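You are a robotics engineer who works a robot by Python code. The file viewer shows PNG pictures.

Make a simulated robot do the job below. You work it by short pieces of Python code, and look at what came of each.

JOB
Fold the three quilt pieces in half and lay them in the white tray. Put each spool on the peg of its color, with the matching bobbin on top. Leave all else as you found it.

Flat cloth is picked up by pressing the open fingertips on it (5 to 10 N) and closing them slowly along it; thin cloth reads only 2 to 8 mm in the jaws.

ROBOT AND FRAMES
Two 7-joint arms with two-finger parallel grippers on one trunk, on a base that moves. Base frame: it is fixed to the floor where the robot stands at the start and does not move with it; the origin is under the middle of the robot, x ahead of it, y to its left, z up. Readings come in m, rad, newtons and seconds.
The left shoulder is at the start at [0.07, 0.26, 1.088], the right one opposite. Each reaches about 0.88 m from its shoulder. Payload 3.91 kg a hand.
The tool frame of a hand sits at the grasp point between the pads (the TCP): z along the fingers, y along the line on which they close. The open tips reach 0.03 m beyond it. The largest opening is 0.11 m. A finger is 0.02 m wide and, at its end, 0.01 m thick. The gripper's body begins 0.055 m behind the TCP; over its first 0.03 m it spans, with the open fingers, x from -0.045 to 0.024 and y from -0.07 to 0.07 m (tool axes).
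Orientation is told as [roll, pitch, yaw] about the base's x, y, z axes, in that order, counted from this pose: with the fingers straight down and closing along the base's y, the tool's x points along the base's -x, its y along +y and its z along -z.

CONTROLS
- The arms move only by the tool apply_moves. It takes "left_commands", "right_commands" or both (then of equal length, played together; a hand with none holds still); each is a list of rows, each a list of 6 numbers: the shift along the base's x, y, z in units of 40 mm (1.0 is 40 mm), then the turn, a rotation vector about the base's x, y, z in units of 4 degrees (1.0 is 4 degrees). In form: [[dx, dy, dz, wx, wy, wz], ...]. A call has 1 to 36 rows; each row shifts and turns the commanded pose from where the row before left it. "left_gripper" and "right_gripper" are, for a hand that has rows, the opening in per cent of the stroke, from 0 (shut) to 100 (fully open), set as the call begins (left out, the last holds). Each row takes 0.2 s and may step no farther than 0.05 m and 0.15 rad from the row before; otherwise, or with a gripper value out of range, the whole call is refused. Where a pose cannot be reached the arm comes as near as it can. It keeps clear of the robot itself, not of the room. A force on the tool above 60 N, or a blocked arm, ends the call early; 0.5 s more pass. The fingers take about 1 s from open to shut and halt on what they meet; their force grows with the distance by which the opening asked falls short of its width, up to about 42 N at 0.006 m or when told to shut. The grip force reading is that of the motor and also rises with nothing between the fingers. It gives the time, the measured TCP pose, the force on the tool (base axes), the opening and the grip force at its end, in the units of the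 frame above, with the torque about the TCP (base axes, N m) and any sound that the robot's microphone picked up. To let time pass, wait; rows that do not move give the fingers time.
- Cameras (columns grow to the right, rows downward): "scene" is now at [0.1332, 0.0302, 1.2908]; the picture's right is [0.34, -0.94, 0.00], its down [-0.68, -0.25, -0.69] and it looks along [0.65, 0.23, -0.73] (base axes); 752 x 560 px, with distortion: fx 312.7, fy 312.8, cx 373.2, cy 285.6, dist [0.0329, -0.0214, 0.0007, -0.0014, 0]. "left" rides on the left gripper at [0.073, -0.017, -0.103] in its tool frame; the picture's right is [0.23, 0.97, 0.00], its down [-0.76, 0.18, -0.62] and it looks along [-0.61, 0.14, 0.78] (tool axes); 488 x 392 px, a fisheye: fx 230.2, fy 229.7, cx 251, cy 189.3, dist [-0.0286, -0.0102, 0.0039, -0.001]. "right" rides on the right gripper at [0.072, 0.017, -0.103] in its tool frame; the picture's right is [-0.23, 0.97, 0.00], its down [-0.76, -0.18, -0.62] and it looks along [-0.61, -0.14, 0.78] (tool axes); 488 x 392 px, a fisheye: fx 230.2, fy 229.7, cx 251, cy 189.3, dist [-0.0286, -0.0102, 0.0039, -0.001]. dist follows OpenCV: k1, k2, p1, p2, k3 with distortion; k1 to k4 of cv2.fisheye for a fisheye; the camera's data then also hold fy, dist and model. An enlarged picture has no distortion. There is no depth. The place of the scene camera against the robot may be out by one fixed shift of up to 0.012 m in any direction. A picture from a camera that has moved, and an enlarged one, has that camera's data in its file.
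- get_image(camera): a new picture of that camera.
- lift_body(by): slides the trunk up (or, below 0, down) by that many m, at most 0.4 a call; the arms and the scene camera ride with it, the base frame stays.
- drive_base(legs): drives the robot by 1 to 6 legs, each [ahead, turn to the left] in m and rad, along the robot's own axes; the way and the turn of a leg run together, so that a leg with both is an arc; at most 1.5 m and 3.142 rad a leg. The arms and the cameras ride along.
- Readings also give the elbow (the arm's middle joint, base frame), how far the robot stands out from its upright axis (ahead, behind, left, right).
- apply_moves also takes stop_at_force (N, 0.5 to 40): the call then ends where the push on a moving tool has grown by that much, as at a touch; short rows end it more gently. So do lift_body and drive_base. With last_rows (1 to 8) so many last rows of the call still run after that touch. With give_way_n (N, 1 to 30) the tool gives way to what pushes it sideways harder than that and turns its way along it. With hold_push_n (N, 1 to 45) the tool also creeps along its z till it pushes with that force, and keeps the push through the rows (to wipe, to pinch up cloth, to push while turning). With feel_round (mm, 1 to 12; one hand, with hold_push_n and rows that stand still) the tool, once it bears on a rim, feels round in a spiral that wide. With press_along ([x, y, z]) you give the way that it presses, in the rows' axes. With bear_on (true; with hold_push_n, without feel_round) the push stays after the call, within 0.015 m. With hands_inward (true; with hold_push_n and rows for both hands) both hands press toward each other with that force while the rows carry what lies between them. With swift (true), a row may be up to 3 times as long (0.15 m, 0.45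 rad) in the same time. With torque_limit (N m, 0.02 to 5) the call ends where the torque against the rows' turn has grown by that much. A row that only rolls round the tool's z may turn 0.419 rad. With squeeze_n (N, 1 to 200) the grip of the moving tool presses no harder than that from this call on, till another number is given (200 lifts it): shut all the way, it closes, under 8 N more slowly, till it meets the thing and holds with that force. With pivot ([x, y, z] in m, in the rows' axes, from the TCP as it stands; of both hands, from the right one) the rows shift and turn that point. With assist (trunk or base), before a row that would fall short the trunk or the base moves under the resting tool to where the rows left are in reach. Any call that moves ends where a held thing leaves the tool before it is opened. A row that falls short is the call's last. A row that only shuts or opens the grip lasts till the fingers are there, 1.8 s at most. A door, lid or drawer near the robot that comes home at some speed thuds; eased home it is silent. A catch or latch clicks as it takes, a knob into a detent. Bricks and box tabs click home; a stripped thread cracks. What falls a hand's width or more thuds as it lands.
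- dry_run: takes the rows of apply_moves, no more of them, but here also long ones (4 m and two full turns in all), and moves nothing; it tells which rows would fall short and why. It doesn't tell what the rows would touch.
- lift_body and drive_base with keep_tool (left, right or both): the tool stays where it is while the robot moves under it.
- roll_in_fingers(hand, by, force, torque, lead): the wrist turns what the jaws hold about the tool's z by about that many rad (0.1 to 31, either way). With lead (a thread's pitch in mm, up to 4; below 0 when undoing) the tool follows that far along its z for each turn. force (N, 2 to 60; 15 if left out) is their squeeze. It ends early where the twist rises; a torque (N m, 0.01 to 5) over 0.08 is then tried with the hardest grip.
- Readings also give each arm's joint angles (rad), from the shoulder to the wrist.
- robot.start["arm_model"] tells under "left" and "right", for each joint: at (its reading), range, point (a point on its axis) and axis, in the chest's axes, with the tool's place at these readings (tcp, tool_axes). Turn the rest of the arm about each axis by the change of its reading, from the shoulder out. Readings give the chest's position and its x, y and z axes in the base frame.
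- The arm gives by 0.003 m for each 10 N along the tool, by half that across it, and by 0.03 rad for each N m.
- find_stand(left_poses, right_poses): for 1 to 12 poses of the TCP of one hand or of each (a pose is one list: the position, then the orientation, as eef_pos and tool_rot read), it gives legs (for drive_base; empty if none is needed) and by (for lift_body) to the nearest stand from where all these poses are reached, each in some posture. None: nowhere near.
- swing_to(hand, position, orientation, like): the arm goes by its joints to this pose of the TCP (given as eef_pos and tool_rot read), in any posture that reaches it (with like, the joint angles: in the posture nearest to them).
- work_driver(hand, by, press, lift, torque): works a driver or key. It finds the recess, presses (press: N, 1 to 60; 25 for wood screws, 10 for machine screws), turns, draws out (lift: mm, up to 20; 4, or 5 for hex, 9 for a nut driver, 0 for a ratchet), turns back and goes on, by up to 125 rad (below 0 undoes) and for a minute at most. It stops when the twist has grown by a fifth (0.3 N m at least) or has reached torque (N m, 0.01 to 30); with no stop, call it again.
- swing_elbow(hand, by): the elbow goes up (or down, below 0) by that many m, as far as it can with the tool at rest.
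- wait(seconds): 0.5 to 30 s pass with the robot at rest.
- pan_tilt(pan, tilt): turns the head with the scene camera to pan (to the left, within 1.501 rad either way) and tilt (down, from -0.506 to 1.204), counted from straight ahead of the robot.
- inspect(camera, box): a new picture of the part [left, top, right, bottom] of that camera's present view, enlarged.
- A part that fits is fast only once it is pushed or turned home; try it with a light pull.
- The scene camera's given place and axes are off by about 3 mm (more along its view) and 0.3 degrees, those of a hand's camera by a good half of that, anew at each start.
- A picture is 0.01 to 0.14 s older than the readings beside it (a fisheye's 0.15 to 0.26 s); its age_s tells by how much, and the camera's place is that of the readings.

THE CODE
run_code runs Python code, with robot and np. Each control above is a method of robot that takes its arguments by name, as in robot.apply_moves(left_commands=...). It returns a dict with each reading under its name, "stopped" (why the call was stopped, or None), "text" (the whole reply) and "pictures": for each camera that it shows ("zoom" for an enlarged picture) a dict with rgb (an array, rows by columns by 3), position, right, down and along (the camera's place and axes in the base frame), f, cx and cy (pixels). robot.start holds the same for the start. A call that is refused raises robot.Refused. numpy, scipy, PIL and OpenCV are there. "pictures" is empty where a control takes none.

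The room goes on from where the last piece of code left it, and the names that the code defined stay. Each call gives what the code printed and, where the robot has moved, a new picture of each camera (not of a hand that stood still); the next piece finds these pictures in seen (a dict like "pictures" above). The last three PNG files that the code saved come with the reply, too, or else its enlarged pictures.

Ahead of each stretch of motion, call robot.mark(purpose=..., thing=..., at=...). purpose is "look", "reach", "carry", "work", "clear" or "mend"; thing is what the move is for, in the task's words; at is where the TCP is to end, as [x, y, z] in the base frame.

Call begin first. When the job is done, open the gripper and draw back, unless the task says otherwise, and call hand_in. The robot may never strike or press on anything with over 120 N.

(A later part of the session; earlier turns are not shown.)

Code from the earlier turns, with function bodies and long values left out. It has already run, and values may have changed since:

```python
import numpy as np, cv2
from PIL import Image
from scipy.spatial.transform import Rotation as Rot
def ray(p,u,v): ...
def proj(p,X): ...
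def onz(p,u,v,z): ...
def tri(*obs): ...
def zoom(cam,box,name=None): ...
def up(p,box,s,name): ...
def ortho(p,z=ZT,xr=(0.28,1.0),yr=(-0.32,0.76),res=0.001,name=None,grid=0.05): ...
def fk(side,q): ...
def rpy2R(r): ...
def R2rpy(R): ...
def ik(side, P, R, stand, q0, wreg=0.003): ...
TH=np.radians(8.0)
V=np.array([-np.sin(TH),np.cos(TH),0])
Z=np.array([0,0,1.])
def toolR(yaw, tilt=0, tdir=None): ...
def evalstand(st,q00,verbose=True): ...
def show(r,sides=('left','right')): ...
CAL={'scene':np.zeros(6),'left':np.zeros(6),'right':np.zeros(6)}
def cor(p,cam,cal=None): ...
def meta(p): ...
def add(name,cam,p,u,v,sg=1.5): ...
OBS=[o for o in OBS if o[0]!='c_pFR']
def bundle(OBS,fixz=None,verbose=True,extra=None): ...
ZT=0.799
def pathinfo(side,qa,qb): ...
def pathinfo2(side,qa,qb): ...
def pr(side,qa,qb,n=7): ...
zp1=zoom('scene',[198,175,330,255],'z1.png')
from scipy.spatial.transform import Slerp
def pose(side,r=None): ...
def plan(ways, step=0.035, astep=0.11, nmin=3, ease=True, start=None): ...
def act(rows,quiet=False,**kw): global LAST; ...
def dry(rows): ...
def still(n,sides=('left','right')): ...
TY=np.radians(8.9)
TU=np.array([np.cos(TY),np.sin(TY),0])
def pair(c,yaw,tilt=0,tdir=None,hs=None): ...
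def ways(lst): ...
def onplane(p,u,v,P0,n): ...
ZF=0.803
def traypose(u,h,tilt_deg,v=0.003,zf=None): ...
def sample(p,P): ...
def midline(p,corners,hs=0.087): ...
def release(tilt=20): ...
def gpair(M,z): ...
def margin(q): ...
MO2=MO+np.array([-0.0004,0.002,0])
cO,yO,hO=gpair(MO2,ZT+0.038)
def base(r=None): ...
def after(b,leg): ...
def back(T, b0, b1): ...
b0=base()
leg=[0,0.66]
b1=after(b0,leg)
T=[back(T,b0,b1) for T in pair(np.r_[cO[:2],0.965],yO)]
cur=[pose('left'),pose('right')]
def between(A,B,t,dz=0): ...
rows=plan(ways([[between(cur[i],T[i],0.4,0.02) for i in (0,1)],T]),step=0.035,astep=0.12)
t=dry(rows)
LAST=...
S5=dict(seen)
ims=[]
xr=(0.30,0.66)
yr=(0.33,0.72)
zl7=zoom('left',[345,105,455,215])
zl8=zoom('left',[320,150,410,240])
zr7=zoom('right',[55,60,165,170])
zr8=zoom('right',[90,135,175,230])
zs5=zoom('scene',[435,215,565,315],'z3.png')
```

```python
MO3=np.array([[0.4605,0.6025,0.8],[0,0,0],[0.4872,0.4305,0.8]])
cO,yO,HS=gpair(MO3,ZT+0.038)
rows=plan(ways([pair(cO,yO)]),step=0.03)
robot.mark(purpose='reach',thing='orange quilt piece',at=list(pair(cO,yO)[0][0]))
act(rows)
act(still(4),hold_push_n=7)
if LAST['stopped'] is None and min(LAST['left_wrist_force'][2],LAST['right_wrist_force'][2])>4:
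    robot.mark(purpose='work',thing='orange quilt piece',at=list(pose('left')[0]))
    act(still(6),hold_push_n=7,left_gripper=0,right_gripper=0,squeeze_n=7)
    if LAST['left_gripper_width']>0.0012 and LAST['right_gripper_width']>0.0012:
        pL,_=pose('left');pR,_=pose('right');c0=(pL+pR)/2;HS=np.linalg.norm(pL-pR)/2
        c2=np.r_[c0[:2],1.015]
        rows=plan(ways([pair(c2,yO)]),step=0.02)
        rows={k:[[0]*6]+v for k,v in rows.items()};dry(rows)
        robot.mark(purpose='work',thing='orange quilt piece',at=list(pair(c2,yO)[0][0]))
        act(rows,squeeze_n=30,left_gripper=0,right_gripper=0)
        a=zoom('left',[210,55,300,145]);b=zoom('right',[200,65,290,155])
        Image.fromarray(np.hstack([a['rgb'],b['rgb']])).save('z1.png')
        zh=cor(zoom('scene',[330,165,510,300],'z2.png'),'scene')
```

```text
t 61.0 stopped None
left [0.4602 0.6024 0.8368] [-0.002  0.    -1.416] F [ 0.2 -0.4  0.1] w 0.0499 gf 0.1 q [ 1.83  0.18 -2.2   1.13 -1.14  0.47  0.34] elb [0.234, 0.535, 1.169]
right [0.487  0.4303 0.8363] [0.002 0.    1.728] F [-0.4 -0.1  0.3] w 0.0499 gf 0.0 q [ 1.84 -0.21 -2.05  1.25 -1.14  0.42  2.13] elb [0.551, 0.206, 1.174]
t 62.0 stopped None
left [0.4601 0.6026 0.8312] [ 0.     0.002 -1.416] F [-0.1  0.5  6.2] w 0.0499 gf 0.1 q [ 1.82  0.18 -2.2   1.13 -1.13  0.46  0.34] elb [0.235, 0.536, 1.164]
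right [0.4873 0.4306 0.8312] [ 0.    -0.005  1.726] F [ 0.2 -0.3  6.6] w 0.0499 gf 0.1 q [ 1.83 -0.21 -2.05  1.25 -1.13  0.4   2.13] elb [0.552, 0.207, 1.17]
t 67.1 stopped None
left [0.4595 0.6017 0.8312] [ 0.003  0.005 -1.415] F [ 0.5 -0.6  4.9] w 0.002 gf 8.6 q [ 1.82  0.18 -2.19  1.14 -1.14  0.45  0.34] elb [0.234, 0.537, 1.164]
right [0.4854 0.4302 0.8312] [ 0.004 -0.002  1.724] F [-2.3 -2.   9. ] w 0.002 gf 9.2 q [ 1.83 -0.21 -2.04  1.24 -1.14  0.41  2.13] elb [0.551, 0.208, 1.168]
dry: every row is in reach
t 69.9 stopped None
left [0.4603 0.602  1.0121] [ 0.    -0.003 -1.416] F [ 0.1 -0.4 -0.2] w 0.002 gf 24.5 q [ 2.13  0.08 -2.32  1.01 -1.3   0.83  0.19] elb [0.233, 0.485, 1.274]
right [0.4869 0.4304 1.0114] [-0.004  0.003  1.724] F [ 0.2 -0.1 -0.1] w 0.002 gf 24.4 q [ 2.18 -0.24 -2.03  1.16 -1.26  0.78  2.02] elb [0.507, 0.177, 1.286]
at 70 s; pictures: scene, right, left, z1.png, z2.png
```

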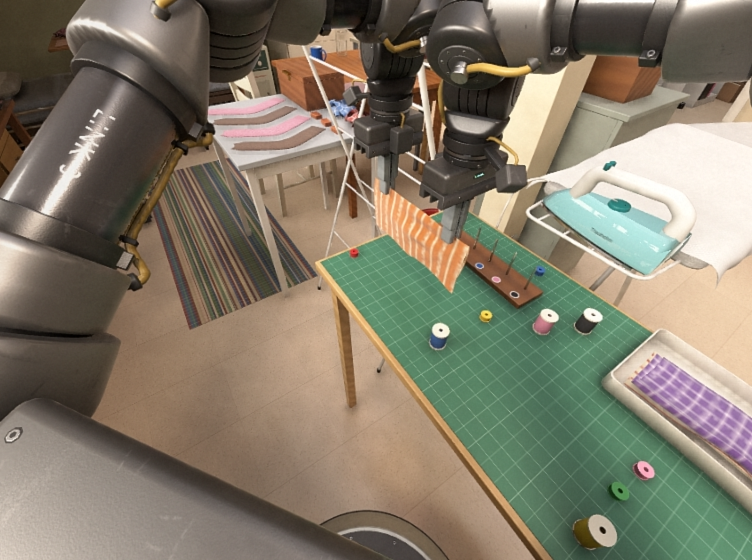

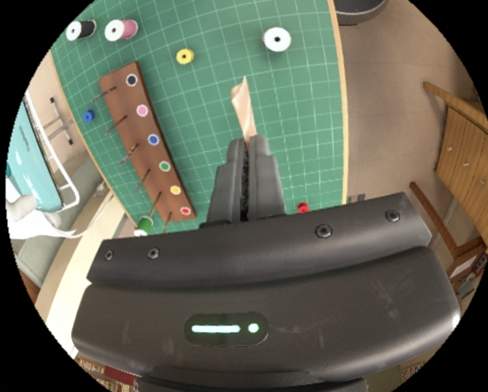

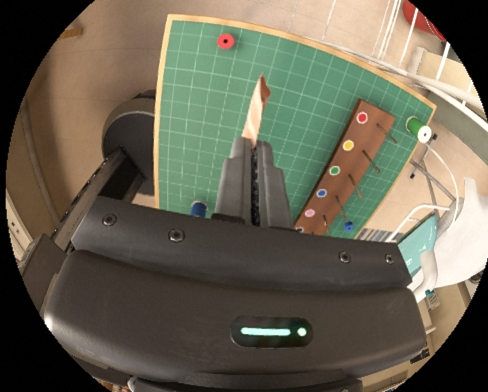

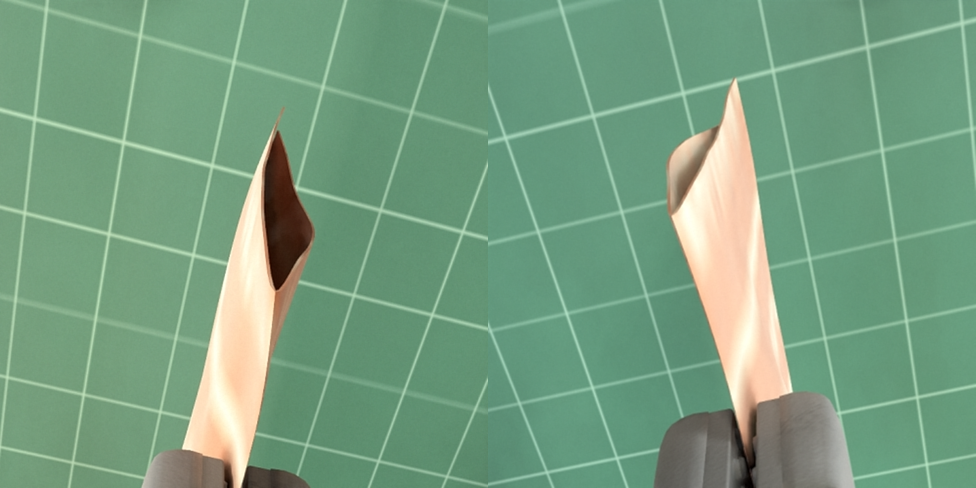

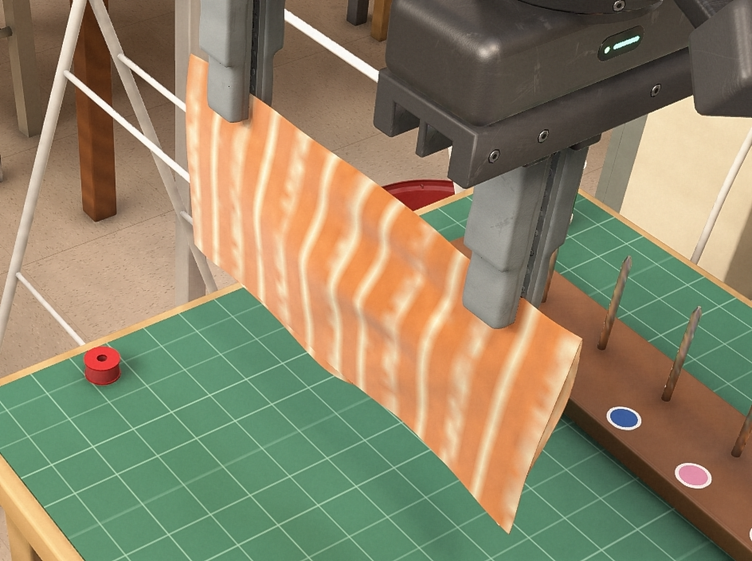

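```python
zl9=zoom('left',[335,85,450,200]);zl10=zoom('left',[285,150,385,245]);zr9=zoom('right',[60,5,200,145]);zr10=zoom('right',[105,130,205,240])
Image.fromarray(np.vstack([np.hstack([zl9['rgb'],zl10['rgb']]),np.hstack([zr9['rgb'],zr10['rgb']])])).save('z1.png')
for n,u,v in [('dot_re',88,319),('dot_ye',188,334),('dot_gr',291,350),('dot_bl',396,366),('dot_pi',503,383),('dot_bk',611,400),('tip_re',77,157),('tip_ye',181,172),('tip_gr',286,186),('tip_bl',394,201),('tip_pi',504,217),('tip_bk',617,233),('gr_sp',146,133),('bl_bo',652,257)]: add(n,'scene',zp1,u,v,2)
for n,u,v in [('dot_re',92,205),('dot_ye',37,284),('tip_re',224,280),('tip_ye',143,365),('tip_gr',80,430),('gr_sp',355,228)]: add(n,'left',zl7,u,v,1.2)
for n,u,v in [('dot_ye',665,101),('dot_gr',587,216),('tip_ye',854,244),('tip_gr',741,360)]: add(n,'left',zl8,u-488,v,1.5)
for n,u,v in [('dot_bk',328,721),('dot_pi',385,819),('dot_bl',430,895),('dot_gr',466,956),('tip_bk',166,768),('tip_pi',260,881),('tip_bl',330,962),('bl_bo',187,811),('ye_bo',479,668)]: add(n,'right',zr7,u,v-488,1.2)
for n,u,v in [('dot_bl',811,614),('dot_gr',885,739),('tip_bl',605,752),('tip_gr',714,882)]: add(n,'right',zr8,u-488,v-488,1.5)
for n,u,v in [('dot_ye',97,147),('dot_bl',262,284),('dot_pi',356,361),('dot_bk',457,445),('tip_gr',269,65),('tip_bl',364,133),('tip_pi',467,207),('tip_bk',581,289),('bl_bo',601,305)]: add(n,'scene',zs5,u,v,2)
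cal,zt_,X=bundle(OBS,fixz=0.799);CAL.update(cal)
for n in X:
    if not n.startswith('c_'): print(n,X[n])
```

```text
zt 0.7991006613221063 {'scene': array([ 0.0044,  0.002 , -0.0049,  0.0027, -0.0007, -0.0007]), 'left': array([ 0.0013,  0.0019,  0.0001, -0.0063,  0.0022, -0.0009]), 'right': array([-0.0043,  0.0046,  0.0004, -0.001 ,  0.0087, -0.0002])} rms 0.482740683861466
bk_bo [ 0.7886 -0.1948  0.8067]
bk_sp [0.7272 0.2789 0.8442]
bl_bo [0.7627 0.4278 0.8143]
bl_sp [0.4552 0.3631 0.8438]
dot_bk [0.6545 0.39   0.8186]
dot_bl [0.643  0.489  0.8194]
dot_gr [0.6355 0.5366 0.8221]
dot_pi [0.6497 0.44   0.8181]
dot_re [0.6239 0.6349 0.8222]
dot_ye [0.6299 0.5858 0.822 ]
gr_bo [0.5463 0.0675 0.813 ]
gr_sp [0.7296 0.6759 0.848 ]
m_NR [ 0.4685 -0.2748  0.7989]
pi_bo [0.6012 0.0699 0.8126]
pi_sp [0.6546 0.3105 0.8436]
re_bo [0.407  0.6533 0.8159]
re_sp [ 0.734  -0.1561  0.8387]
tip_bk [0.6868 0.3939 0.8803]
tip_bl [0.6746 0.493  0.8813]
tip_gr [0.6666 0.5401 0.8837]
tip_pi [0.6808 0.4438 0.8808]
tip_re [0.6548 0.6386 0.8839]
tip_ye [0.661  0.5893 0.8837]
ye_bo [0.5737 0.3745 0.8129]
ye_sp [0.4731 0.0521 0.8422]
at 70 s; pictures: z1.png
```

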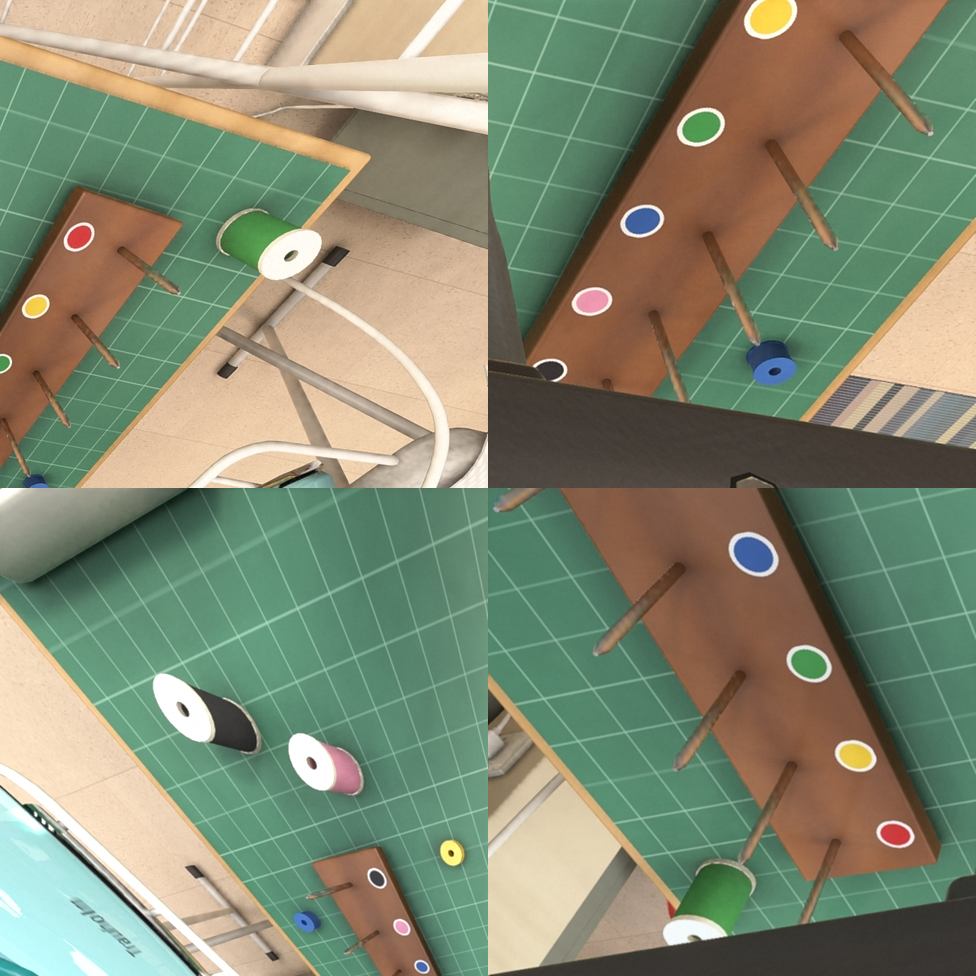

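```python
items=['re_sp','bk_bo','ye_sp','gr_bo','pi_bo','bk_sp','pi_sp','bl_sp','ye_bo','bl_bo','re_bo','gr_sp','tip_bk','tip_pi','tip_bl','tip_gr','tip_ye','tip_re']
qseed=np.array([2.0,0.3,-2.1,1.7,-1.05,0.3,1.3])
def reachtab(side,stands,yaw,items=items):
    for n in items:
        row=[]
        for st in stands:
            es=[]
            for z in ((0.86,0.95) if n.startswith('tip') else (0.835,0.93)):
                q,e,pts=ik(side,np.r_[X[n][:2],z],toolR(yaw),st,qseed);es.append(e)
            row.append('%5.1f'%(max(es)*1000))
        print('%-7s'%n,' '.join(row))
hs_=(-0.6,-0.45,-0.3,-0.15,0.0,0.14)
print('       ',hs_)
reachtab('left',[(0.144,0.01,h,1.089) for h in hs_],TH-np.pi/2)
print('further in')
reachtab('left',[(0.19,0.02,h,1.089) for h in hs_],TH-np.pi/2)
```

```text
(-0.6, -0.45, -0.3, -0.15, 0.0, 0.14)
re_sp     0.0   0.0   0.1  13.2  50.0  85.1
bk_bo     0.1   0.3  13.7  49.0  88.0 124.7
ye_sp    80.0  49.6  20.2   0.1   0.1   0.1
gr_bo    46.1  16.5   0.1   0.1   0.1   0.1
pi_bo    12.2   0.1   0.1   0.1   0.0   0.0
bk_sp    74.8   0.1   0.0   0.0   0.0   0.1
pi_sp   113.1  38.9   0.1   0.0   0.0   0.0
bl_sp   203.6 150.1  93.7  51.5  27.5   2.4
ye_bo   176.1 108.8  38.9   0.1   0.0   0.0
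bl_bo   131.2  60.3   0.1   0.1   0.1   0.2
re_bo     0.2   0.1   0.1   0.1 147.9  75.2
gr_sp     0.5  63.9  34.5  14.0  21.0  33.7
tip_bk  184.0 103.0  17.8   0.0   0.0   0.1
tip_pi  206.0 134.4  51.5   0.0   0.0   0.1
tip_bl    0.2 155.0  78.0   0.5   0.1   0.1
tip_gr    0.2 164.0  97.0  21.4   0.1   0.1
tip_ye    0.2 156.2 105.2  35.8   0.1   0.2
tip_re    0.2   0.3 103.5  43.5   0.2   0.3
further in
re_sp     0.0   0.0   0.1   5.6  41.7  77.3
bk_bo     0.0   0.1   2.0  40.4  78.0 114.6
ye_sp    93.3  64.1  36.1   9.5   0.1   0.1
gr_bo    68.6  38.3   8.6   0.1   0.1   0.1
pi_bo    37.6   8.1   0.1   0.1   0.1   0.1
bk_sp    75.5   0.1   0.0   0.0   0.0   0.0
pi_sp   105.3  34.3   0.1   0.1   0.0   0.0
bl_sp   218.6 173.1 124.3  85.7  61.7  36.5
ye_bo   178.3 114.7  46.8   1.9   0.1   0.0
bl_bo   161.8  87.2   6.6   0.0   0.0   0.1
re_bo     0.2  27.6   0.1   0.1 181.9 111.3
gr_sp     0.3   0.8  64.1  16.5   0.7   9.7
tip_bk  186.5 115.7  32.0   0.0   0.0   0.0
tip_pi  233.1 157.1  72.9   0.1   0.0   0.0
tip_bl  218.5 185.2 106.0  21.5   0.0   0.0
tip_gr    0.1 198.7 129.8  48.5   0.1   0.1
tip_ye    0.1   0.2 141.3  66.8   0.1   0.1
tip_re    0.1   0.2 140.2  76.4   9.0   0.1
at 70 s; pictures: none, as the robot has not moved
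```

```python
for zc in (1.17,1.25):
    print('chest',zc,(-0.3,-0.15,0.0,0.14,0.3))
    reachtab('left',[(0.19,0.02,h,zc) for h in (-0.3,-0.15,0.0,0.14,0.3)],TH-np.pi/2)
```

```text
chest 1.17 (-0.3, -0.15, 0.0, 0.14, 0.3)
re_sp     0.1   7.0  43.5  79.3 121.3
bk_bo     5.5  43.8  80.7 117.1 160.7
ye_sp    33.8   7.6   0.1   0.1   0.1
gr_bo     6.9   0.1   0.1   0.1   0.1
pi_bo     0.1   0.1   0.1   0.1   0.0
bk_sp     0.1   0.0   0.0   0.0   0.1
pi_sp     0.1   0.1   0.0   0.0   0.0
bl_sp   104.7  79.9  58.0  34.0   3.9
ye_bo    26.7   0.2   0.1   0.1   0.0
bl_bo     0.1   0.0   0.0   0.1   0.1
re_bo     0.1   0.1   0.2  61.7   0.1
gr_sp    13.1   0.2   0.3   2.2  20.8
tip_bk    0.1   0.1   0.0   0.0   0.0
tip_pi   32.0   0.1   0.0   0.0   0.0
tip_bl   59.3   0.1   0.0   0.0   0.1
tip_gr   79.2   3.8   0.1   0.0   0.1
tip_ye   88.9  19.2   0.1   0.1   0.1
tip_re   88.4  27.2   0.1   0.1   0.1
chest 1.25 (-0.3, -0.15, 0.0, 0.14, 0.3)
re_sp     0.1  14.6  48.8  82.9 122.8
bk_bo    14.5  52.4  85.8 121.7 163.7
ye_sp    14.9   0.2   0.1   0.1   0.1
gr_bo     0.2   0.1   0.1   0.1   0.1
pi_bo     0.1   0.1   0.1   0.1   0.0
bk_sp     0.1   0.0   0.0   0.0   0.1
pi_sp     0.1   0.1   0.0   0.0   0.0
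bl_sp    61.3  55.5  36.5  14.5   0.1
ye_bo     0.1   0.1   0.1   0.1   0.0
bl_bo     0.1   0.0   0.0   0.1   0.2
re_bo     0.1   0.1   0.1   0.1   0.1
gr_sp     0.1   0.1   0.3   6.7  29.0
tip_bk    0.1   0.1   0.0   0.0   0.0
tip_pi    0.1   0.1   0.0   0.0   0.0
tip_bl    2.6   0.1   0.0   0.0   0.1
tip_gr    0.5   0.1   0.1   0.0   0.1
tip_ye    0.3   0.1   0.1   0.1   0.1
tip_re    0.2   0.1   0.1   0.1   0.1
at 70 s; pictures: none, as the robot has not moved
```

```python
for st in ((0.19,0.0,-0.33,1.25),(0.144,0.01,0.14,1.22)):
    print(st)
    for n in items:
        z=0.95 if n.startswith('tip') else 0.835
        q,e,pts=ik('left',np.r_[X[n][:2],z],toolR(TH-np.pi/2),st,qseed);print('  %-7s'%n,round(e*1000,1),q.round(2),pts[3].round(2))
b0=base();leg=[0,-0.66];b1=after(b0,leg)
Tw=pair(np.array([0.69,0.16,1.02]),TY-0.1,np.radians(8),TU)
T=[back(T_,b0,b1) for T_ in Tw];print(T[0][0],T[1][0])
for T_,sg in zip(T,(1,-1)):
    e=T_[0]+(T_[0]-(T[0][0]+T[1][0])/2)/HS*0.04;print('end radius',np.linalg.norm(e[:2]-b0[:2]),e)
print('peg radius',np.linalg.norm(X['tip_bk'][:2]-b0[:2]))
rows=plan(ways([T]),step=0.03);t=dry(rows)
```

```text
(0.19, 0.0, -0.33, 1.25)
  re_sp   0.1 [ 1.52 -0.09 -2.14  1.12 -1.03  0.19  1.75] [0.67 0.05 1.21]
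  bk_bo   0.4 [ 1.47 -0.33 -2.51  0.61 -0.86  0.63  1.7 ] [ 0.62 -0.02  1.19]
  ye_sp   0.3 [ 1.5   0.   -2.35  2.42 -1.04 -0.61  2.74] [0.69 0.08 1.2 ]
  gr_bo   0.2 [ 1.54  0.29 -2.3   2.3  -1.   -0.48  2.35] [0.72 0.18 1.22]
  pi_bo   0.1 [ 1.57  0.4  -2.26  2.17 -0.97 -0.36  2.12] [0.72 0.23 1.23]
  bk_sp   0.1 [ 1.71  0.99 -2.41  1.88 -0.85 -0.13  1.28] [0.65 0.44 1.26]
  pi_sp   0.1 [ 1.72  1.15 -2.46  2.1  -0.87 -0.29  1.28] [0.61 0.49 1.25]
  bl_sp   5.1 [ 1.35  1.61 -2.41  2.47 -0.73 -0.73  0.99] [0.47 0.58 1.23]
  ye_bo   0.1 [ 1.7   1.49 -2.45  2.25 -0.94 -0.43  1.08] [0.51 0.56 1.23]
  bl_bo   0.1 [ 1.77  1.2  -2.51  1.57 -0.83  0.08  0.83] [0.6  0.5  1.26]
  re_bo   0.1 [ 1.19  2.11 -2.24  1.74 -0.55  0.05  0.05] [0.29 0.6  1.3 ]
  gr_sp   0.1 [ 1.53  1.33 -2.53  0.85 -0.71  0.57  0.27] [0.56 0.53 1.22]
  tip_bk  0.1 [ 2.03  1.47 -2.22  2.05 -1.38 -0.04  1.03] [0.52 0.56 1.26]
  tip_pi  2.9 [ 1.28  1.59 -1.42  1.96 -1.43 -0.05  0.84] [0.49 0.57 1.25]
  tip_bl  0.5 [ 1.41  1.66 -1.55  1.85 -1.43 -0.03  0.66] [0.46 0.58 1.25]
  tip_gr  0.2 [ 1.47  1.72 -1.62  1.73 -1.43 -0.01  0.49] [0.44 0.59 1.25]
  tip_ye  0.1 [ 1.5   1.75 -1.64  1.57 -1.43  0.01  0.29] [0.43 0.59 1.25]
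  tip_re  0.1 [ 1.51  1.75 -1.66  1.38 -1.43  0.04  0.1 ] [0.43 0.59 1.25]
(0.144, 0.01, 0.14, 1.22)
  re_sp   90.4 [ 1.24 -0.36 -1.45  0.78 -1.13 -0.37  0.98] [0.52 0.16 1.11]
  bk_bo   131.1 [ 1.17 -0.36 -1.34  0.73 -0.97 -0.48  0.76] [0.52 0.16 1.09]
  ye_sp   0.1 [ 1.61 -0.17 -2.1   1.99 -1.06 -0.18  2.11] [0.55 0.24 1.22]
  gr_bo   0.1 [ 1.62 -0.09 -2.1   1.79 -1.03 -0.06  1.85] [0.56 0.27 1.22]
  pi_bo   0.0 [ 1.62 -0.1  -2.12  1.59 -1.02  0.04  1.68] [0.56 0.27 1.22]
  bk_sp   0.1 [ 1.64  0.18 -2.31  1.2  -0.9   0.31  1.11] [0.54 0.37 1.23]
  pi_sp   0.0 [ 1.68  0.38 -2.27  1.57 -0.91  0.1   1.19] [0.52 0.44 1.24]
  bl_sp   0.1 [ 1.7   0.74 -2.36  2.27 -0.94 -0.35  1.38] [0.44 0.55 1.24]
  ye_bo   0.0 [ 1.73  0.62 -2.32  1.87 -0.9  -0.06  1.18] [0.47 0.52 1.25]
  bl_bo   0.2 [ 1.61  0.26 -2.53  0.85 -0.78  0.6   0.83] [0.53 0.41 1.21]
  re_bo   0.1 [ 1.91  1.41 -2.45  1.72 -1.02 -0.03  0.28] [0.21 0.66 1.22]
  gr_sp   29.8 [ 1.4   0.48 -2.53  0.28 -0.78  0.83  0.31] [0.49 0.48 1.14]
  tip_bk  0.0 [ 1.92  0.49 -2.31  1.49 -1.02  0.34  0.99] [0.48 0.48 1.32]
  tip_pi  0.0 [ 1.93  0.56 -2.36  1.46 -1.01  0.37  0.88] [0.47 0.5  1.32]
  tip_bl  0.1 [ 1.95  0.61 -2.43  1.39 -0.99  0.4   0.77] [0.45 0.52 1.32]
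  tip_gr  0.1 [ 1.96  0.66 -2.49  1.32 -0.97  0.45  0.66] [0.44 0.53 1.31]
  tip_ye  0.1 [ 1.94  0.69 -2.53  1.2  -0.98  0.51  0.52] [0.43 0.54 1.31]
  tip_re  0.2 [ 1.89  0.71 -2.53  1.02 -1.02  0.58  0.35] [0.43 0.55 1.29]
[0.4267 0.5289 1.02  ] [0.5405 0.3979 1.02  ]
end radius 0.6056950690616306 [0.4005 0.5591 1.02  ]
end radius 0.5535894944826967 [0.5667 0.3677 1.02  ]
peg radius 0.664645083221329
dry: every row is in reach
at 70 s; pictures: scene
```

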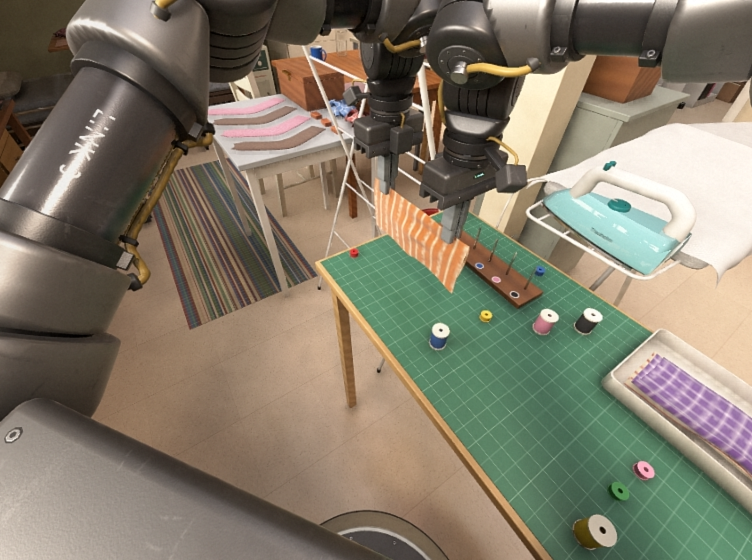

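```python
robot.mark(purpose='carry',thing='orange quilt piece',at=list(Tw[0][0]))
act(rows)
LAST=robot.drive_base(legs=[leg]);show(LAST);print(base())
```

```text
t 72.0 stopped None
left [0.4266 0.5299 1.0197] [ 0.136  0.012 -0.857] F [ 0.7 -0.1 -0.1] w 0.002 gf 24.1 q [ 2.22  0.3  -2.03  1.61 -1.26  0.48  1.19] elb [0.158, 0.516, 1.304]
right [0.5404 0.3986 1.02  ] [-0.138 -0.012  2.283] F [-0.4  0.  -0.1] w 0.002 gf 24.5 q [ 2.26 -0.06 -2.08  1.45 -1.1   0.62  1.6 ] elb [0.552, 0.127, 1.319]
t 74.6 stopped None
left [0.6834 0.253  1.0196] [ 0.136  0.012 -1.504] F [ 0.3 -0.7  0.3] w 0.002 gf 24.2 q [ 2.22  0.3  -2.03  1.61 -1.26  0.48  1.19] elb [0.461, 0.406, 1.303]
right [0.6942 0.0793 1.0195] [-0.143 -0.016  1.634] F [-0.1  0.  -0.1] w 0.002 gf 24.3 q [ 2.26 -0.05 -2.07  1.46 -1.1   0.6   1.6 ] elb [0.54, -0.146, 1.319]
[0.1445 0.01   0.1486]
at 75 s; pictures: scene, right, left
```

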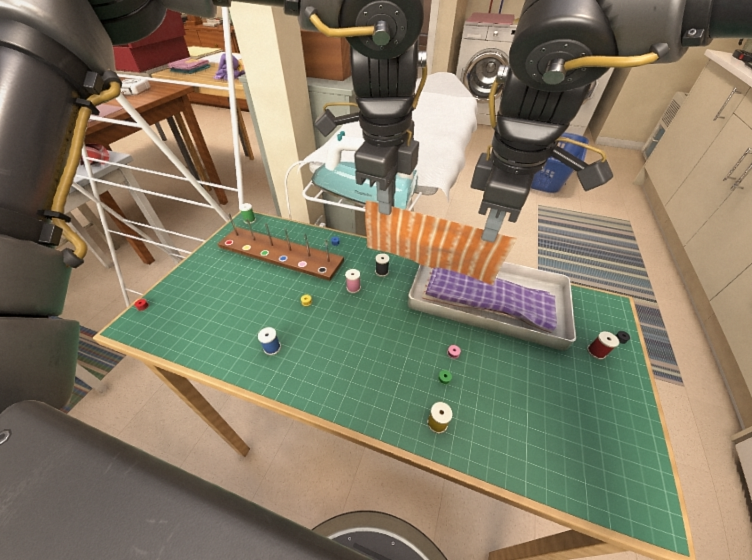

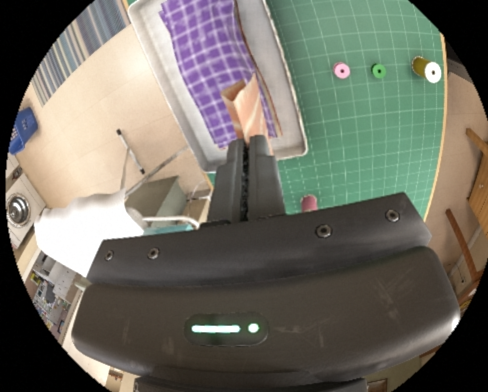

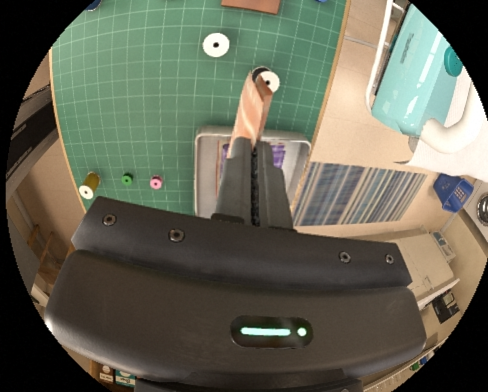

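```python
S6=dict(seen)
zs6=zoom('scene',[400,240,590,360],'z1.png')
zr11=zoom('right',[155,0,305,150],'z2.png')
ims=[ortho(cor(seen[c],c),z=ZF+0.008,xr=(0.62,0.92),yr=(-0.15,0.25),res=0.0006) for c in ('scene','right')]
Image.fromarray(np.vstack(ims)).save('z3.png')
```

```text
at 75 s; pictures: z1.png, z2.png, z3.png
```

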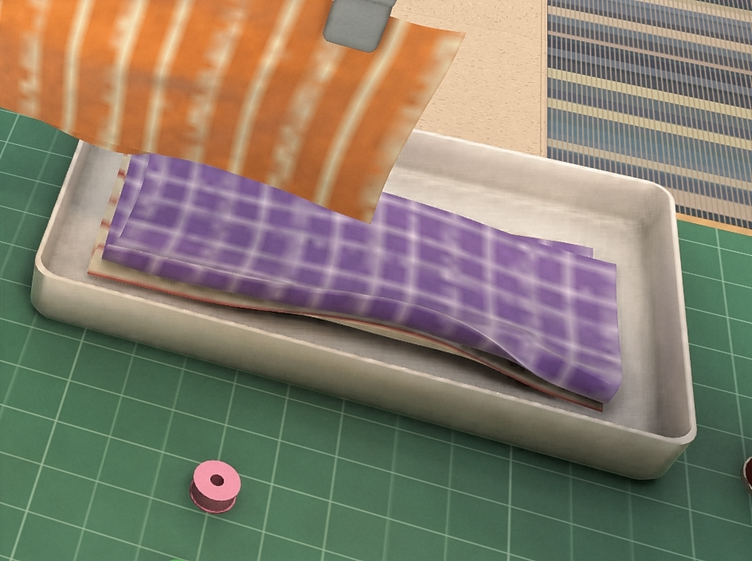

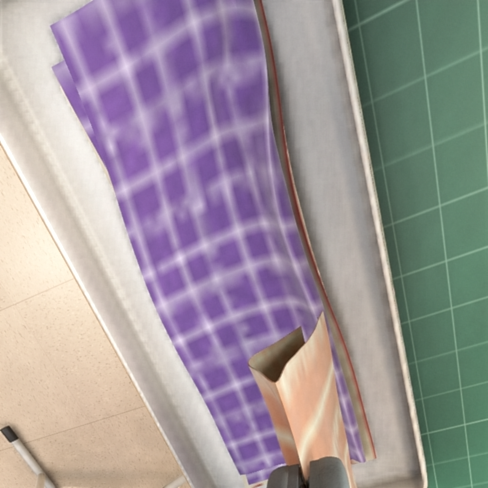

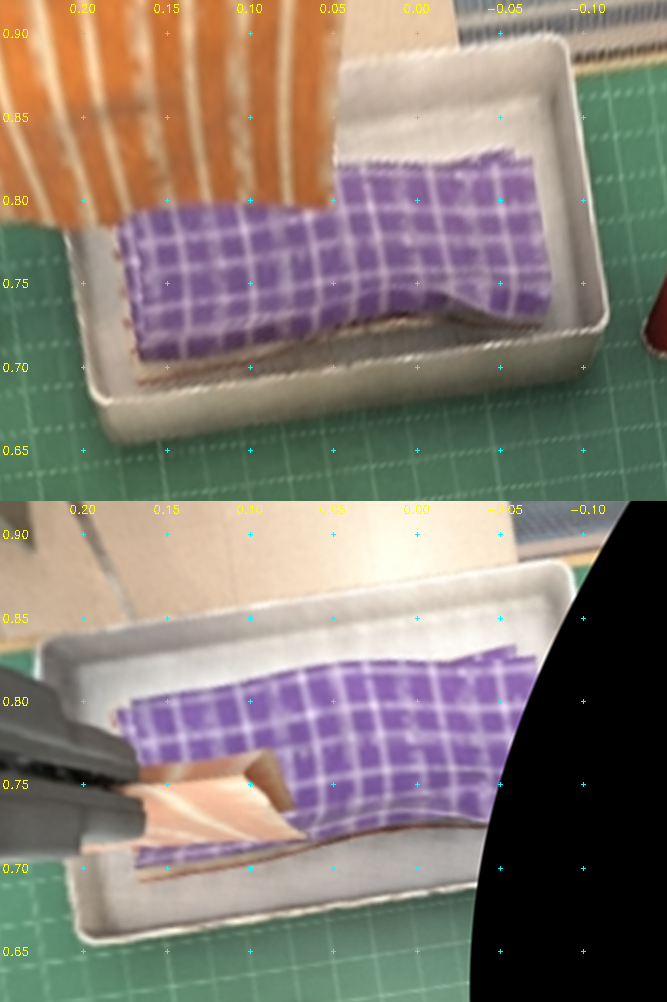

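```python
a_=traypose(0.068,0.15,20,v=0.0)
rows1=plan(ways([traypose(0.035,0.17,17,v=0.02),a_]),step=0.03)
lay=[traypose(u,h,20,v=0.0) for u,h in ((0.066,0.111),(0.038,0.100),(0.010,0.076),(-0.017,0.046),(-0.036,0.019))]
rows2=plan(ways(lay),step=0.014,start={'left':a_[0],'right':a_[1]})
rows={k:rows1[k]+rows2[k] for k in rows1};print(len(rows['left_commands']))
t=dry(rows)
if 'every row' in t:
    robot.mark(purpose='carry',thing='orange quilt piece',at=list(lay[-1][0][0]))
    act(rows)
    a=zoom('left',[230,60,390,220]);b=zoom('right',[120,60,280,220])
    Image.fromarray(np.hstack([a['rgb'],b['rgb']])).save('z1.png')
    zoom('scene',[390,220,620,390],'z2.png')
```

```text
23
dry: every row is in reach
t 80.0 stopped None
left [0.7026 0.1273 0.8498] [ 0.347 -0.002 -1.417] F [ 0.5 -0.3  0.3] w 0.002 gf 24.3 q [ 1.9   0.02 -2.05  1.66 -1.1  -0.05  1.63] elb [0.537, 0.312, 1.199]
right [ 0.7298 -0.0442  0.8502] [-0.347  0.002  1.726] F [ 0.   0.2 -0.3] w 0.002 gf 24.5 q [ 1.97  0.27 -2.17  1.84 -0.99 -0.1   1.52] elb [0.609, -0.259, 1.217]
at 80 s; pictures: scene, right, left, z1.png, z2.png
```

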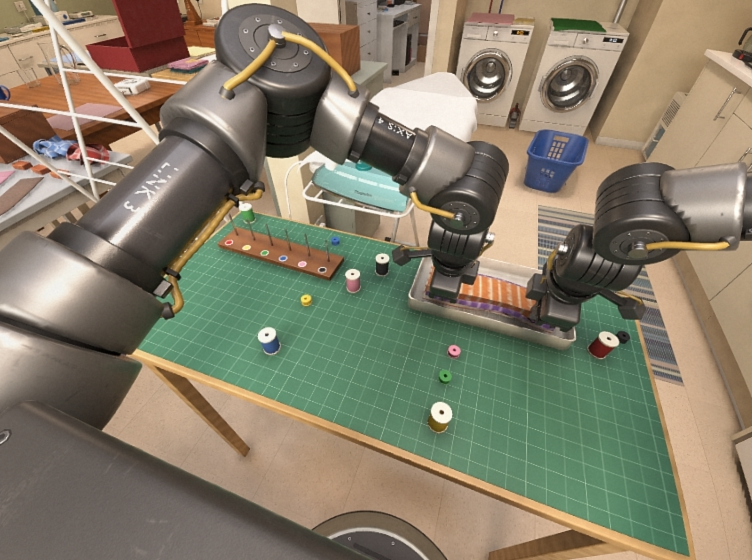

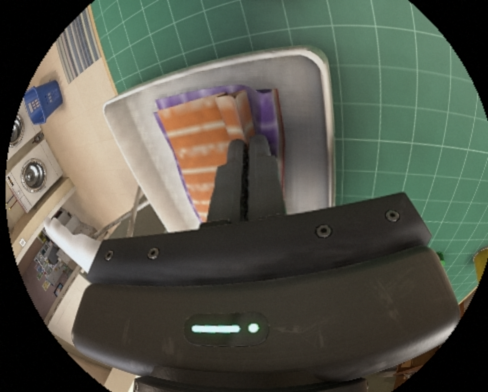

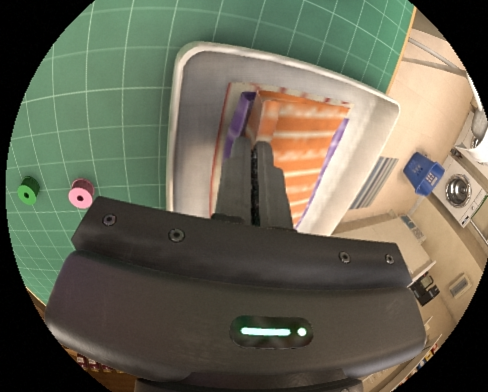

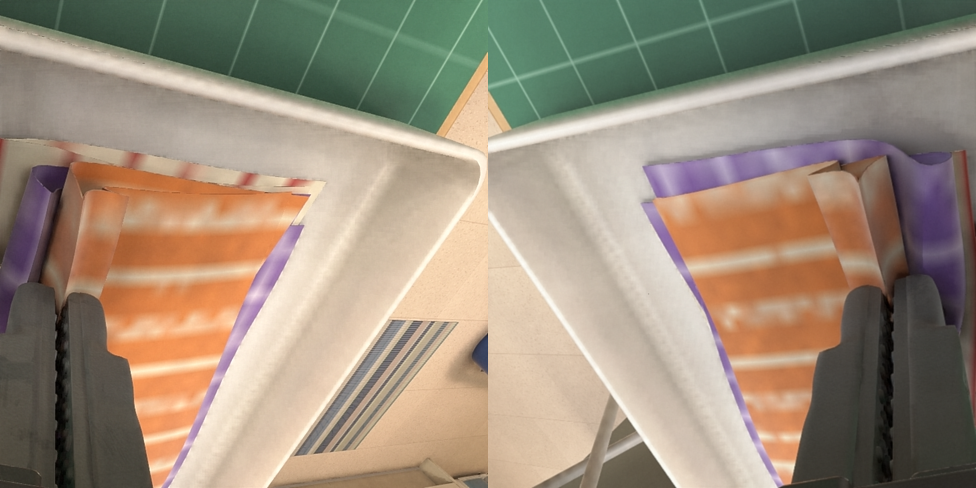

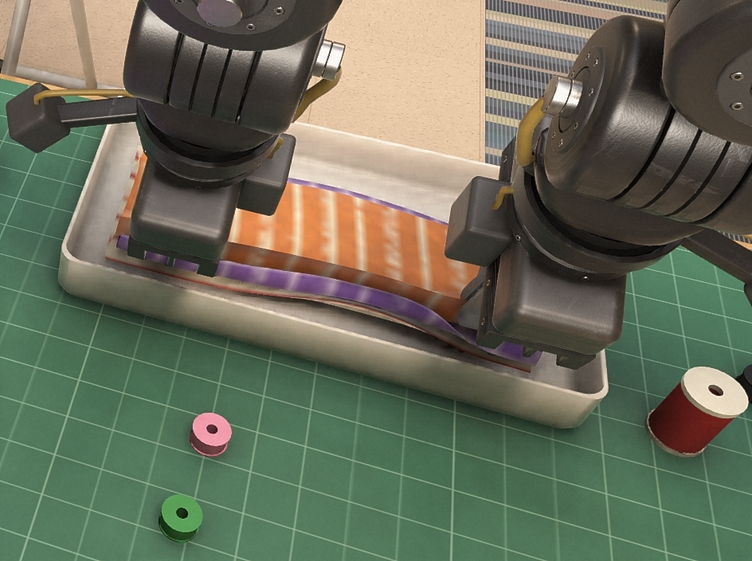

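```python
e1=traypose(-0.045,0.019,20,v=0.0)
robot.mark(purpose='work',thing='orange quilt piece',at=list(e1[0][0]))
act(plan(ways([e1]),step=0.005,nmin=3,ease=False),quiet=True)
seq=[traypose(-0.053,0.023,20,v=0),traypose(-0.063,0.034,20,v=0),traypose(-0.075,0.07,20,v=0)]
rows=plan(ways(seq),step=0.012)
rows={k:[[0]*6]*2+v for k,v in rows.items()}
robot.mark(purpose='clear',thing='orange quilt piece',at=list(seq[-1][0][0]))
act(rows,left_gripper=13,right_gripper=13)
a=zoom('left',[215,50,355,190]);b=zoom('right',[150,50,290,190])
Image.fromarray(np.hstack([a['rgb'],b['rgb']])).save('z1.png')
zoom('scene',[390,220,620,390],'z2.png')
```

```text
t 83.6 stopped None
left [0.6651 0.1199 0.9011] [ 0.354  0.002 -1.408] F [ 0.3 -0.1  0.1] w 0.0139 gf 0.1 q [ 2.02  0.04 -1.97  1.82 -1.17 -0.    1.78] elb [0.52, 0.314, 1.242]
right [ 0.6915 -0.0512  0.9015] [-0.346  0.002  1.726] F [-0.1  0.   0. ] w 0.0139 gf 0.0 q [ 2.1   0.3  -2.11  2.01 -1.06 -0.04  1.65] elb [0.589, -0.272, 1.26]
at 84 s; pictures: scene, right, left, z1.png, z2.png
```

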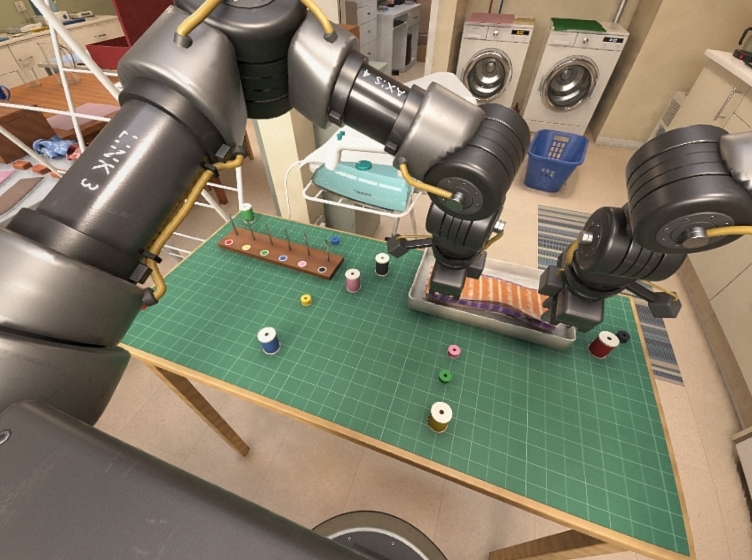

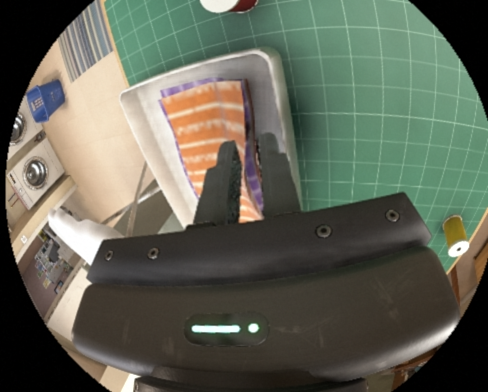

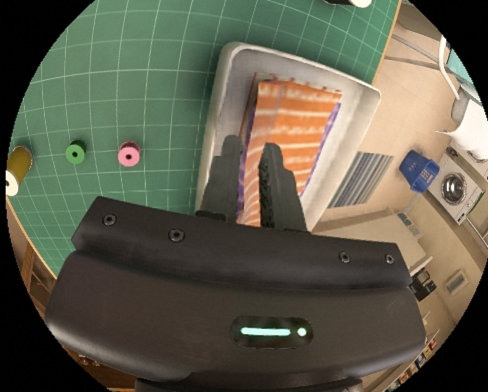

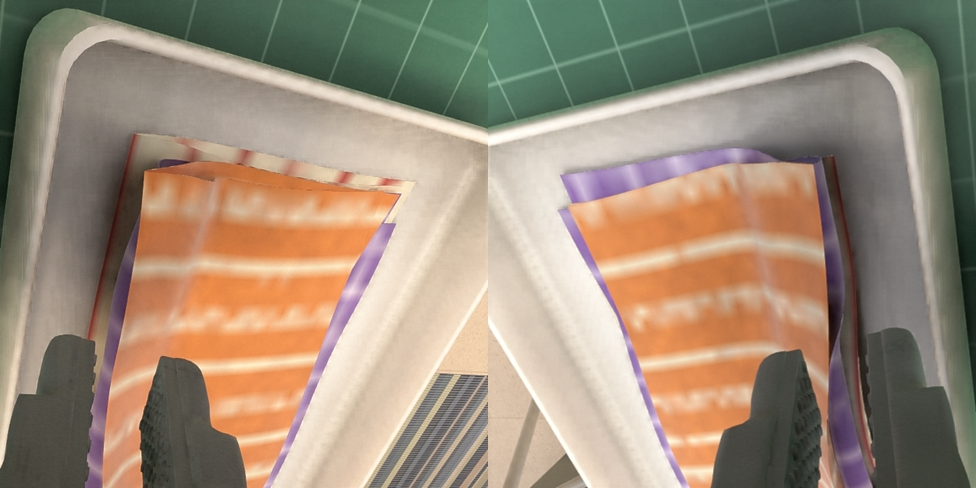

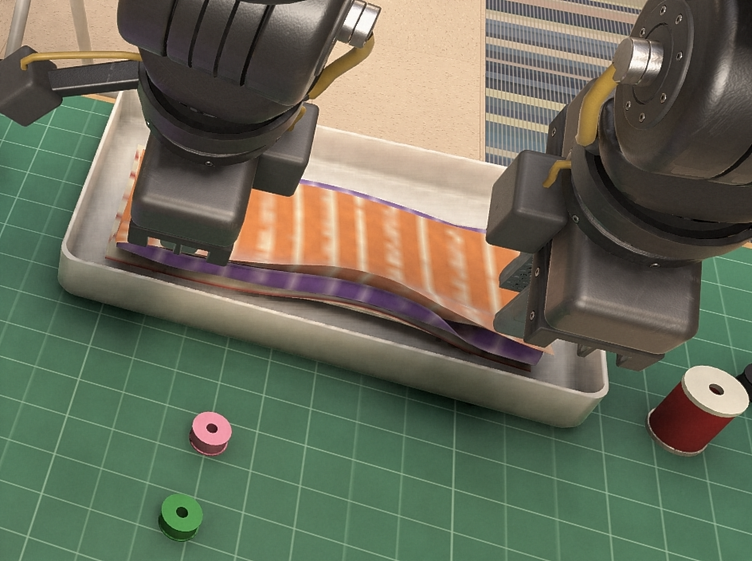

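```python
RV=toolR(TH-np.pi/2)
def longrows(seq,start):
    rows=[];P,R=start
    for P2,R2 in seq:
        rows.append(list((P2-P)/0.04)+list(np.degrees(Rot.from_matrix(R2@R.T).as_rotvec())/4));P,R=P2,R2
    return rows
def tour(pairs,dz,head=None,Rt=None):
    b0=base();b1=b0.copy()
    if head is not None: b1=np.array(head)
    seq=[]
    for a,b in pairs:
        R=RV if Rt is None else Rt
        if a: seq+=[(np.r_[X[a][:2],0.93],R),(np.r_[X[a][:2],0.831],R),(np.r_[X[a][:2],0.94],R)]
        if b: seq+=[(np.r_[X[b][:2],0.945],R),(np.r_[X[b][:2],0.858],R),(np.r_[X[b][:2],0.945],R)]
    seq=[back((P-[0,0,dz],R),b0,b1) for P,R in seq]
    print(pairs,dz,head,'\n   ',robot.dry_run(left_commands=longrows(seq,pose('left')))['text'])
for dz in (0.13,):
    tour([('bk_sp','tip_bk'),('pi_sp','tip_pi'),('pi_bo','tip_pi')],dz)
    tour([('bl_sp','tip_bl'),('bl_bo','tip_bl')],dz)
    tour([('ye_sp','tip_ye'),('ye_bo','tip_ye')],dz)
    tour([(None,'tip_re'),('re_bo','tip_re')],dz)
    tour([('gr_sp','tip_gr')],dz)
    tour([('bk_bo','tip_bk'),('re_sp',None)],dz,[0.1445,0.01,-0.48])
    tour([('bk_bo','tip_bk'),('re_sp',None)],dz,[0.183,0.004,-0.40])
    tour([('gr_sp','tip_gr'),('re_bo','tip_re')],dz,[0.183,0.004,0.05])
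```

```text
[('bk_sp', 'tip_bk'), ('pi_sp', 'tip_pi'), ('pi_bo', 'tip_pi')] 0.13 None 
    every row is in reach
[('bl_sp', 'tip_bl'), ('bl_bo', 'tip_bl')] 0.13 None 
    every row is in reach
[('ye_sp', 'tip_ye'), ('ye_bo', 'tip_ye')] 0.13 None 
    every row is in reach
[(None, 'tip_re'), ('re_bo', 'tip_re')] 0.13 None 
    every row is in reach
[('gr_sp', 'tip_gr')] 0.13 None 
    left hand would fall short: row 1, 2, 3 (row 1: joint 3 at its end (1 is at the shoulder); short by 0.051 m and 0.035 rad; another posture of the arm reaches the last pose; with assist the robot looks for a place from which the rows are in reach)
[('bk_bo', 'tip_bk'), ('re_sp', None)] 0.13 [0.1445, 0.01, -0.48] 
    left hand would fall short: row 4, 5, 7, 8, 9 (row 4: joint 3, 5 at its end (1 is at the shoulder); short by 0.049 m and 0.0 rad; another posture of the arm reaches the last pose; with assist the robot looks for a place from which the rows are in reach)
[('bk_bo', 'tip_bk'), ('re_sp', None)] 0.13 [0.183, 0.004, -0.4] 
    left hand would fall short: row 4, 6 (row 4: joint 3, 5 at its end (1 is at the shoulder); short by 0.026 m and 0.0 rad; another posture of the arm reaches the last pose; with assist the robot looks for a place from which the rows are in reach)
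[('gr_sp', 'tip_gr'), ('re_bo', 'tip_re')] 0.13 [0.183, 0.004, 0.05] 
    left hand would fall short: row 7, 8, 11 (row 7: joint 3, 5 at its end (1 is at the shoulder); short by 0.092 m and 0.0 rad; another posture of the arm reaches the last pose; with assist the robot looks for a place from which the rows are in reach)
at 84 s; pictures: scene
```

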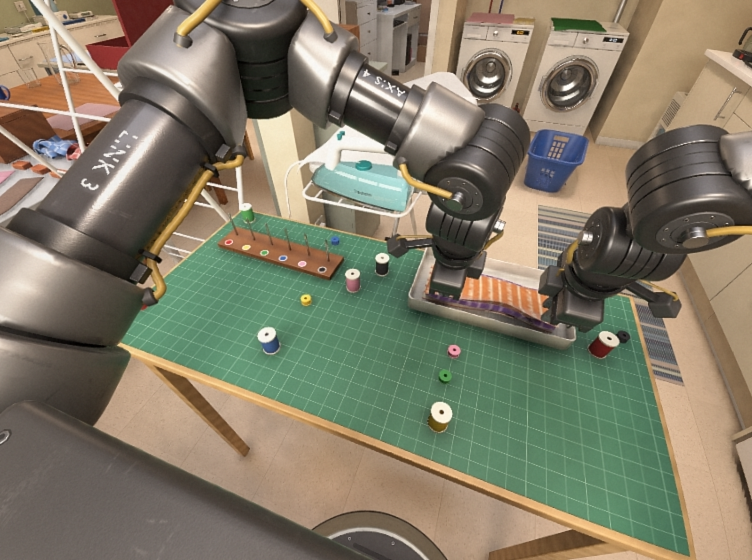

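```python
def tour(pairs,dz,head=None,Rt=None,pre=None):
    b0=base();b1=b0.copy()
    if head is not None: b1=np.array(head)
    seq=[]
    for a,b in pairs:
        R=RV if Rt is None else Rt
        o=-(R[:,2]+Z)*0.03
        if a: seq+=[(np.r_[X[a][:2],0.90]+o,R),(np.r_[X[a][:2],0.831]+o,R),(np.r_[X[a][:2],0.90]+o,R)]
        if b: seq+=[(np.r_[X[b][:2],0.935]+o,R),(np.r_[X[b][:2],0.858]+o,R),(np.r_[X[b][:2],0.935]+o,R)]
    seq=[back((P-[0,0,dz],R),b0,b1) for P,R in seq]
    t=robot.dry_run(left_commands=longrows(seq,pose('left')))['text']
    print(pairs,dz,head,'  ',t.replace('left hand would fall short: ','').split('; another')[0].replace('(1 is at the shoulder)',''))
for dz in (0.13,0.17):
    for st in ([0.19,0.003,-0.32],[0.19,0.003,-0.36],[0.21,0.0,-0.30],[0.1445,0.01,-0.42]):
        tour([('bk_bo','tip_bk'),('re_sp',None)],dz,st)
for tl in (15,20,25):
    tour([('gr_sp','tip_gr')],0.13,None,toolR(TH-np.pi/2,np.radians(tl),V))
for yaw in (-100,-120,-144):
    yw=np.radians(yaw);xd=np.array([-np.cos(yw),-np.sin(yw),0])
    print(yaw);tour([('gr_sp','tip_gr')],0.13,None,toolR(yw,np.radians(20),xd))
```

```text
[('bk_bo', 'tip_bk'), ('re_sp', None)] 0.13 [0.19, 0.003, -0.32]    every row is in reach
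[('bk_bo', 'tip_bk'), ('re_sp', None)] 0.13 [0.19, 0.003, -0.36]    every row is in reach
[('bk_bo', 'tip_bk'), ('re_sp', None)] 0.13 [0.21, 0.0, -0.3]    every row is in reach
[('bk_bo', 'tip_bk'), ('re_sp', None)] 0.13 [0.1445, 0.01, -0.42]    every row is in reach
[('bk_bo', 'tip_bk'), ('re_sp', None)] 0.17 [0.19, 0.003, -0.32]    every row is in reach
[('bk_bo', 'tip_bk'), ('re_sp', None)] 0.17 [0.19, 0.003, -0.36]    every row is in reach
[('bk_bo', 'tip_bk'), ('re_sp', None)] 0.17 [0.21, 0.0, -0.3]    every row is in reach
[('bk_bo', 'tip_bk'), ('re_sp', None)] 0.17 [0.1445, 0.01, -0.42]    row 2 (row 2: joint 3 at its end ; short by 0.042 m and 0.0 rad
[('gr_sp', 'tip_gr')] 0.13 None    row 1, 2, 3 (row 1: joint 3 at its end ; short by 0.032 m and 0.017 rad
[('gr_sp', 'tip_gr')] 0.13 None    row 1, 2, 3 (row 1: joint 3 at its end ; short by 0.025 m and 0.017 rad
[('gr_sp', 'tip_gr')] 0.13 None    row 1, 2, 3 (row 1: joint 3 at its end ; short by 0.022 m and 0.017 rad
-100
[('gr_sp', 'tip_gr')] 0.13 None    every row is in reach
-120
[('gr_sp', 'tip_gr')] 0.13 None    every row is in reach
-144
[('gr_sp', 'tip_gr')] 0.13 None    every row is in reach
at 84 s; pictures: scene
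```

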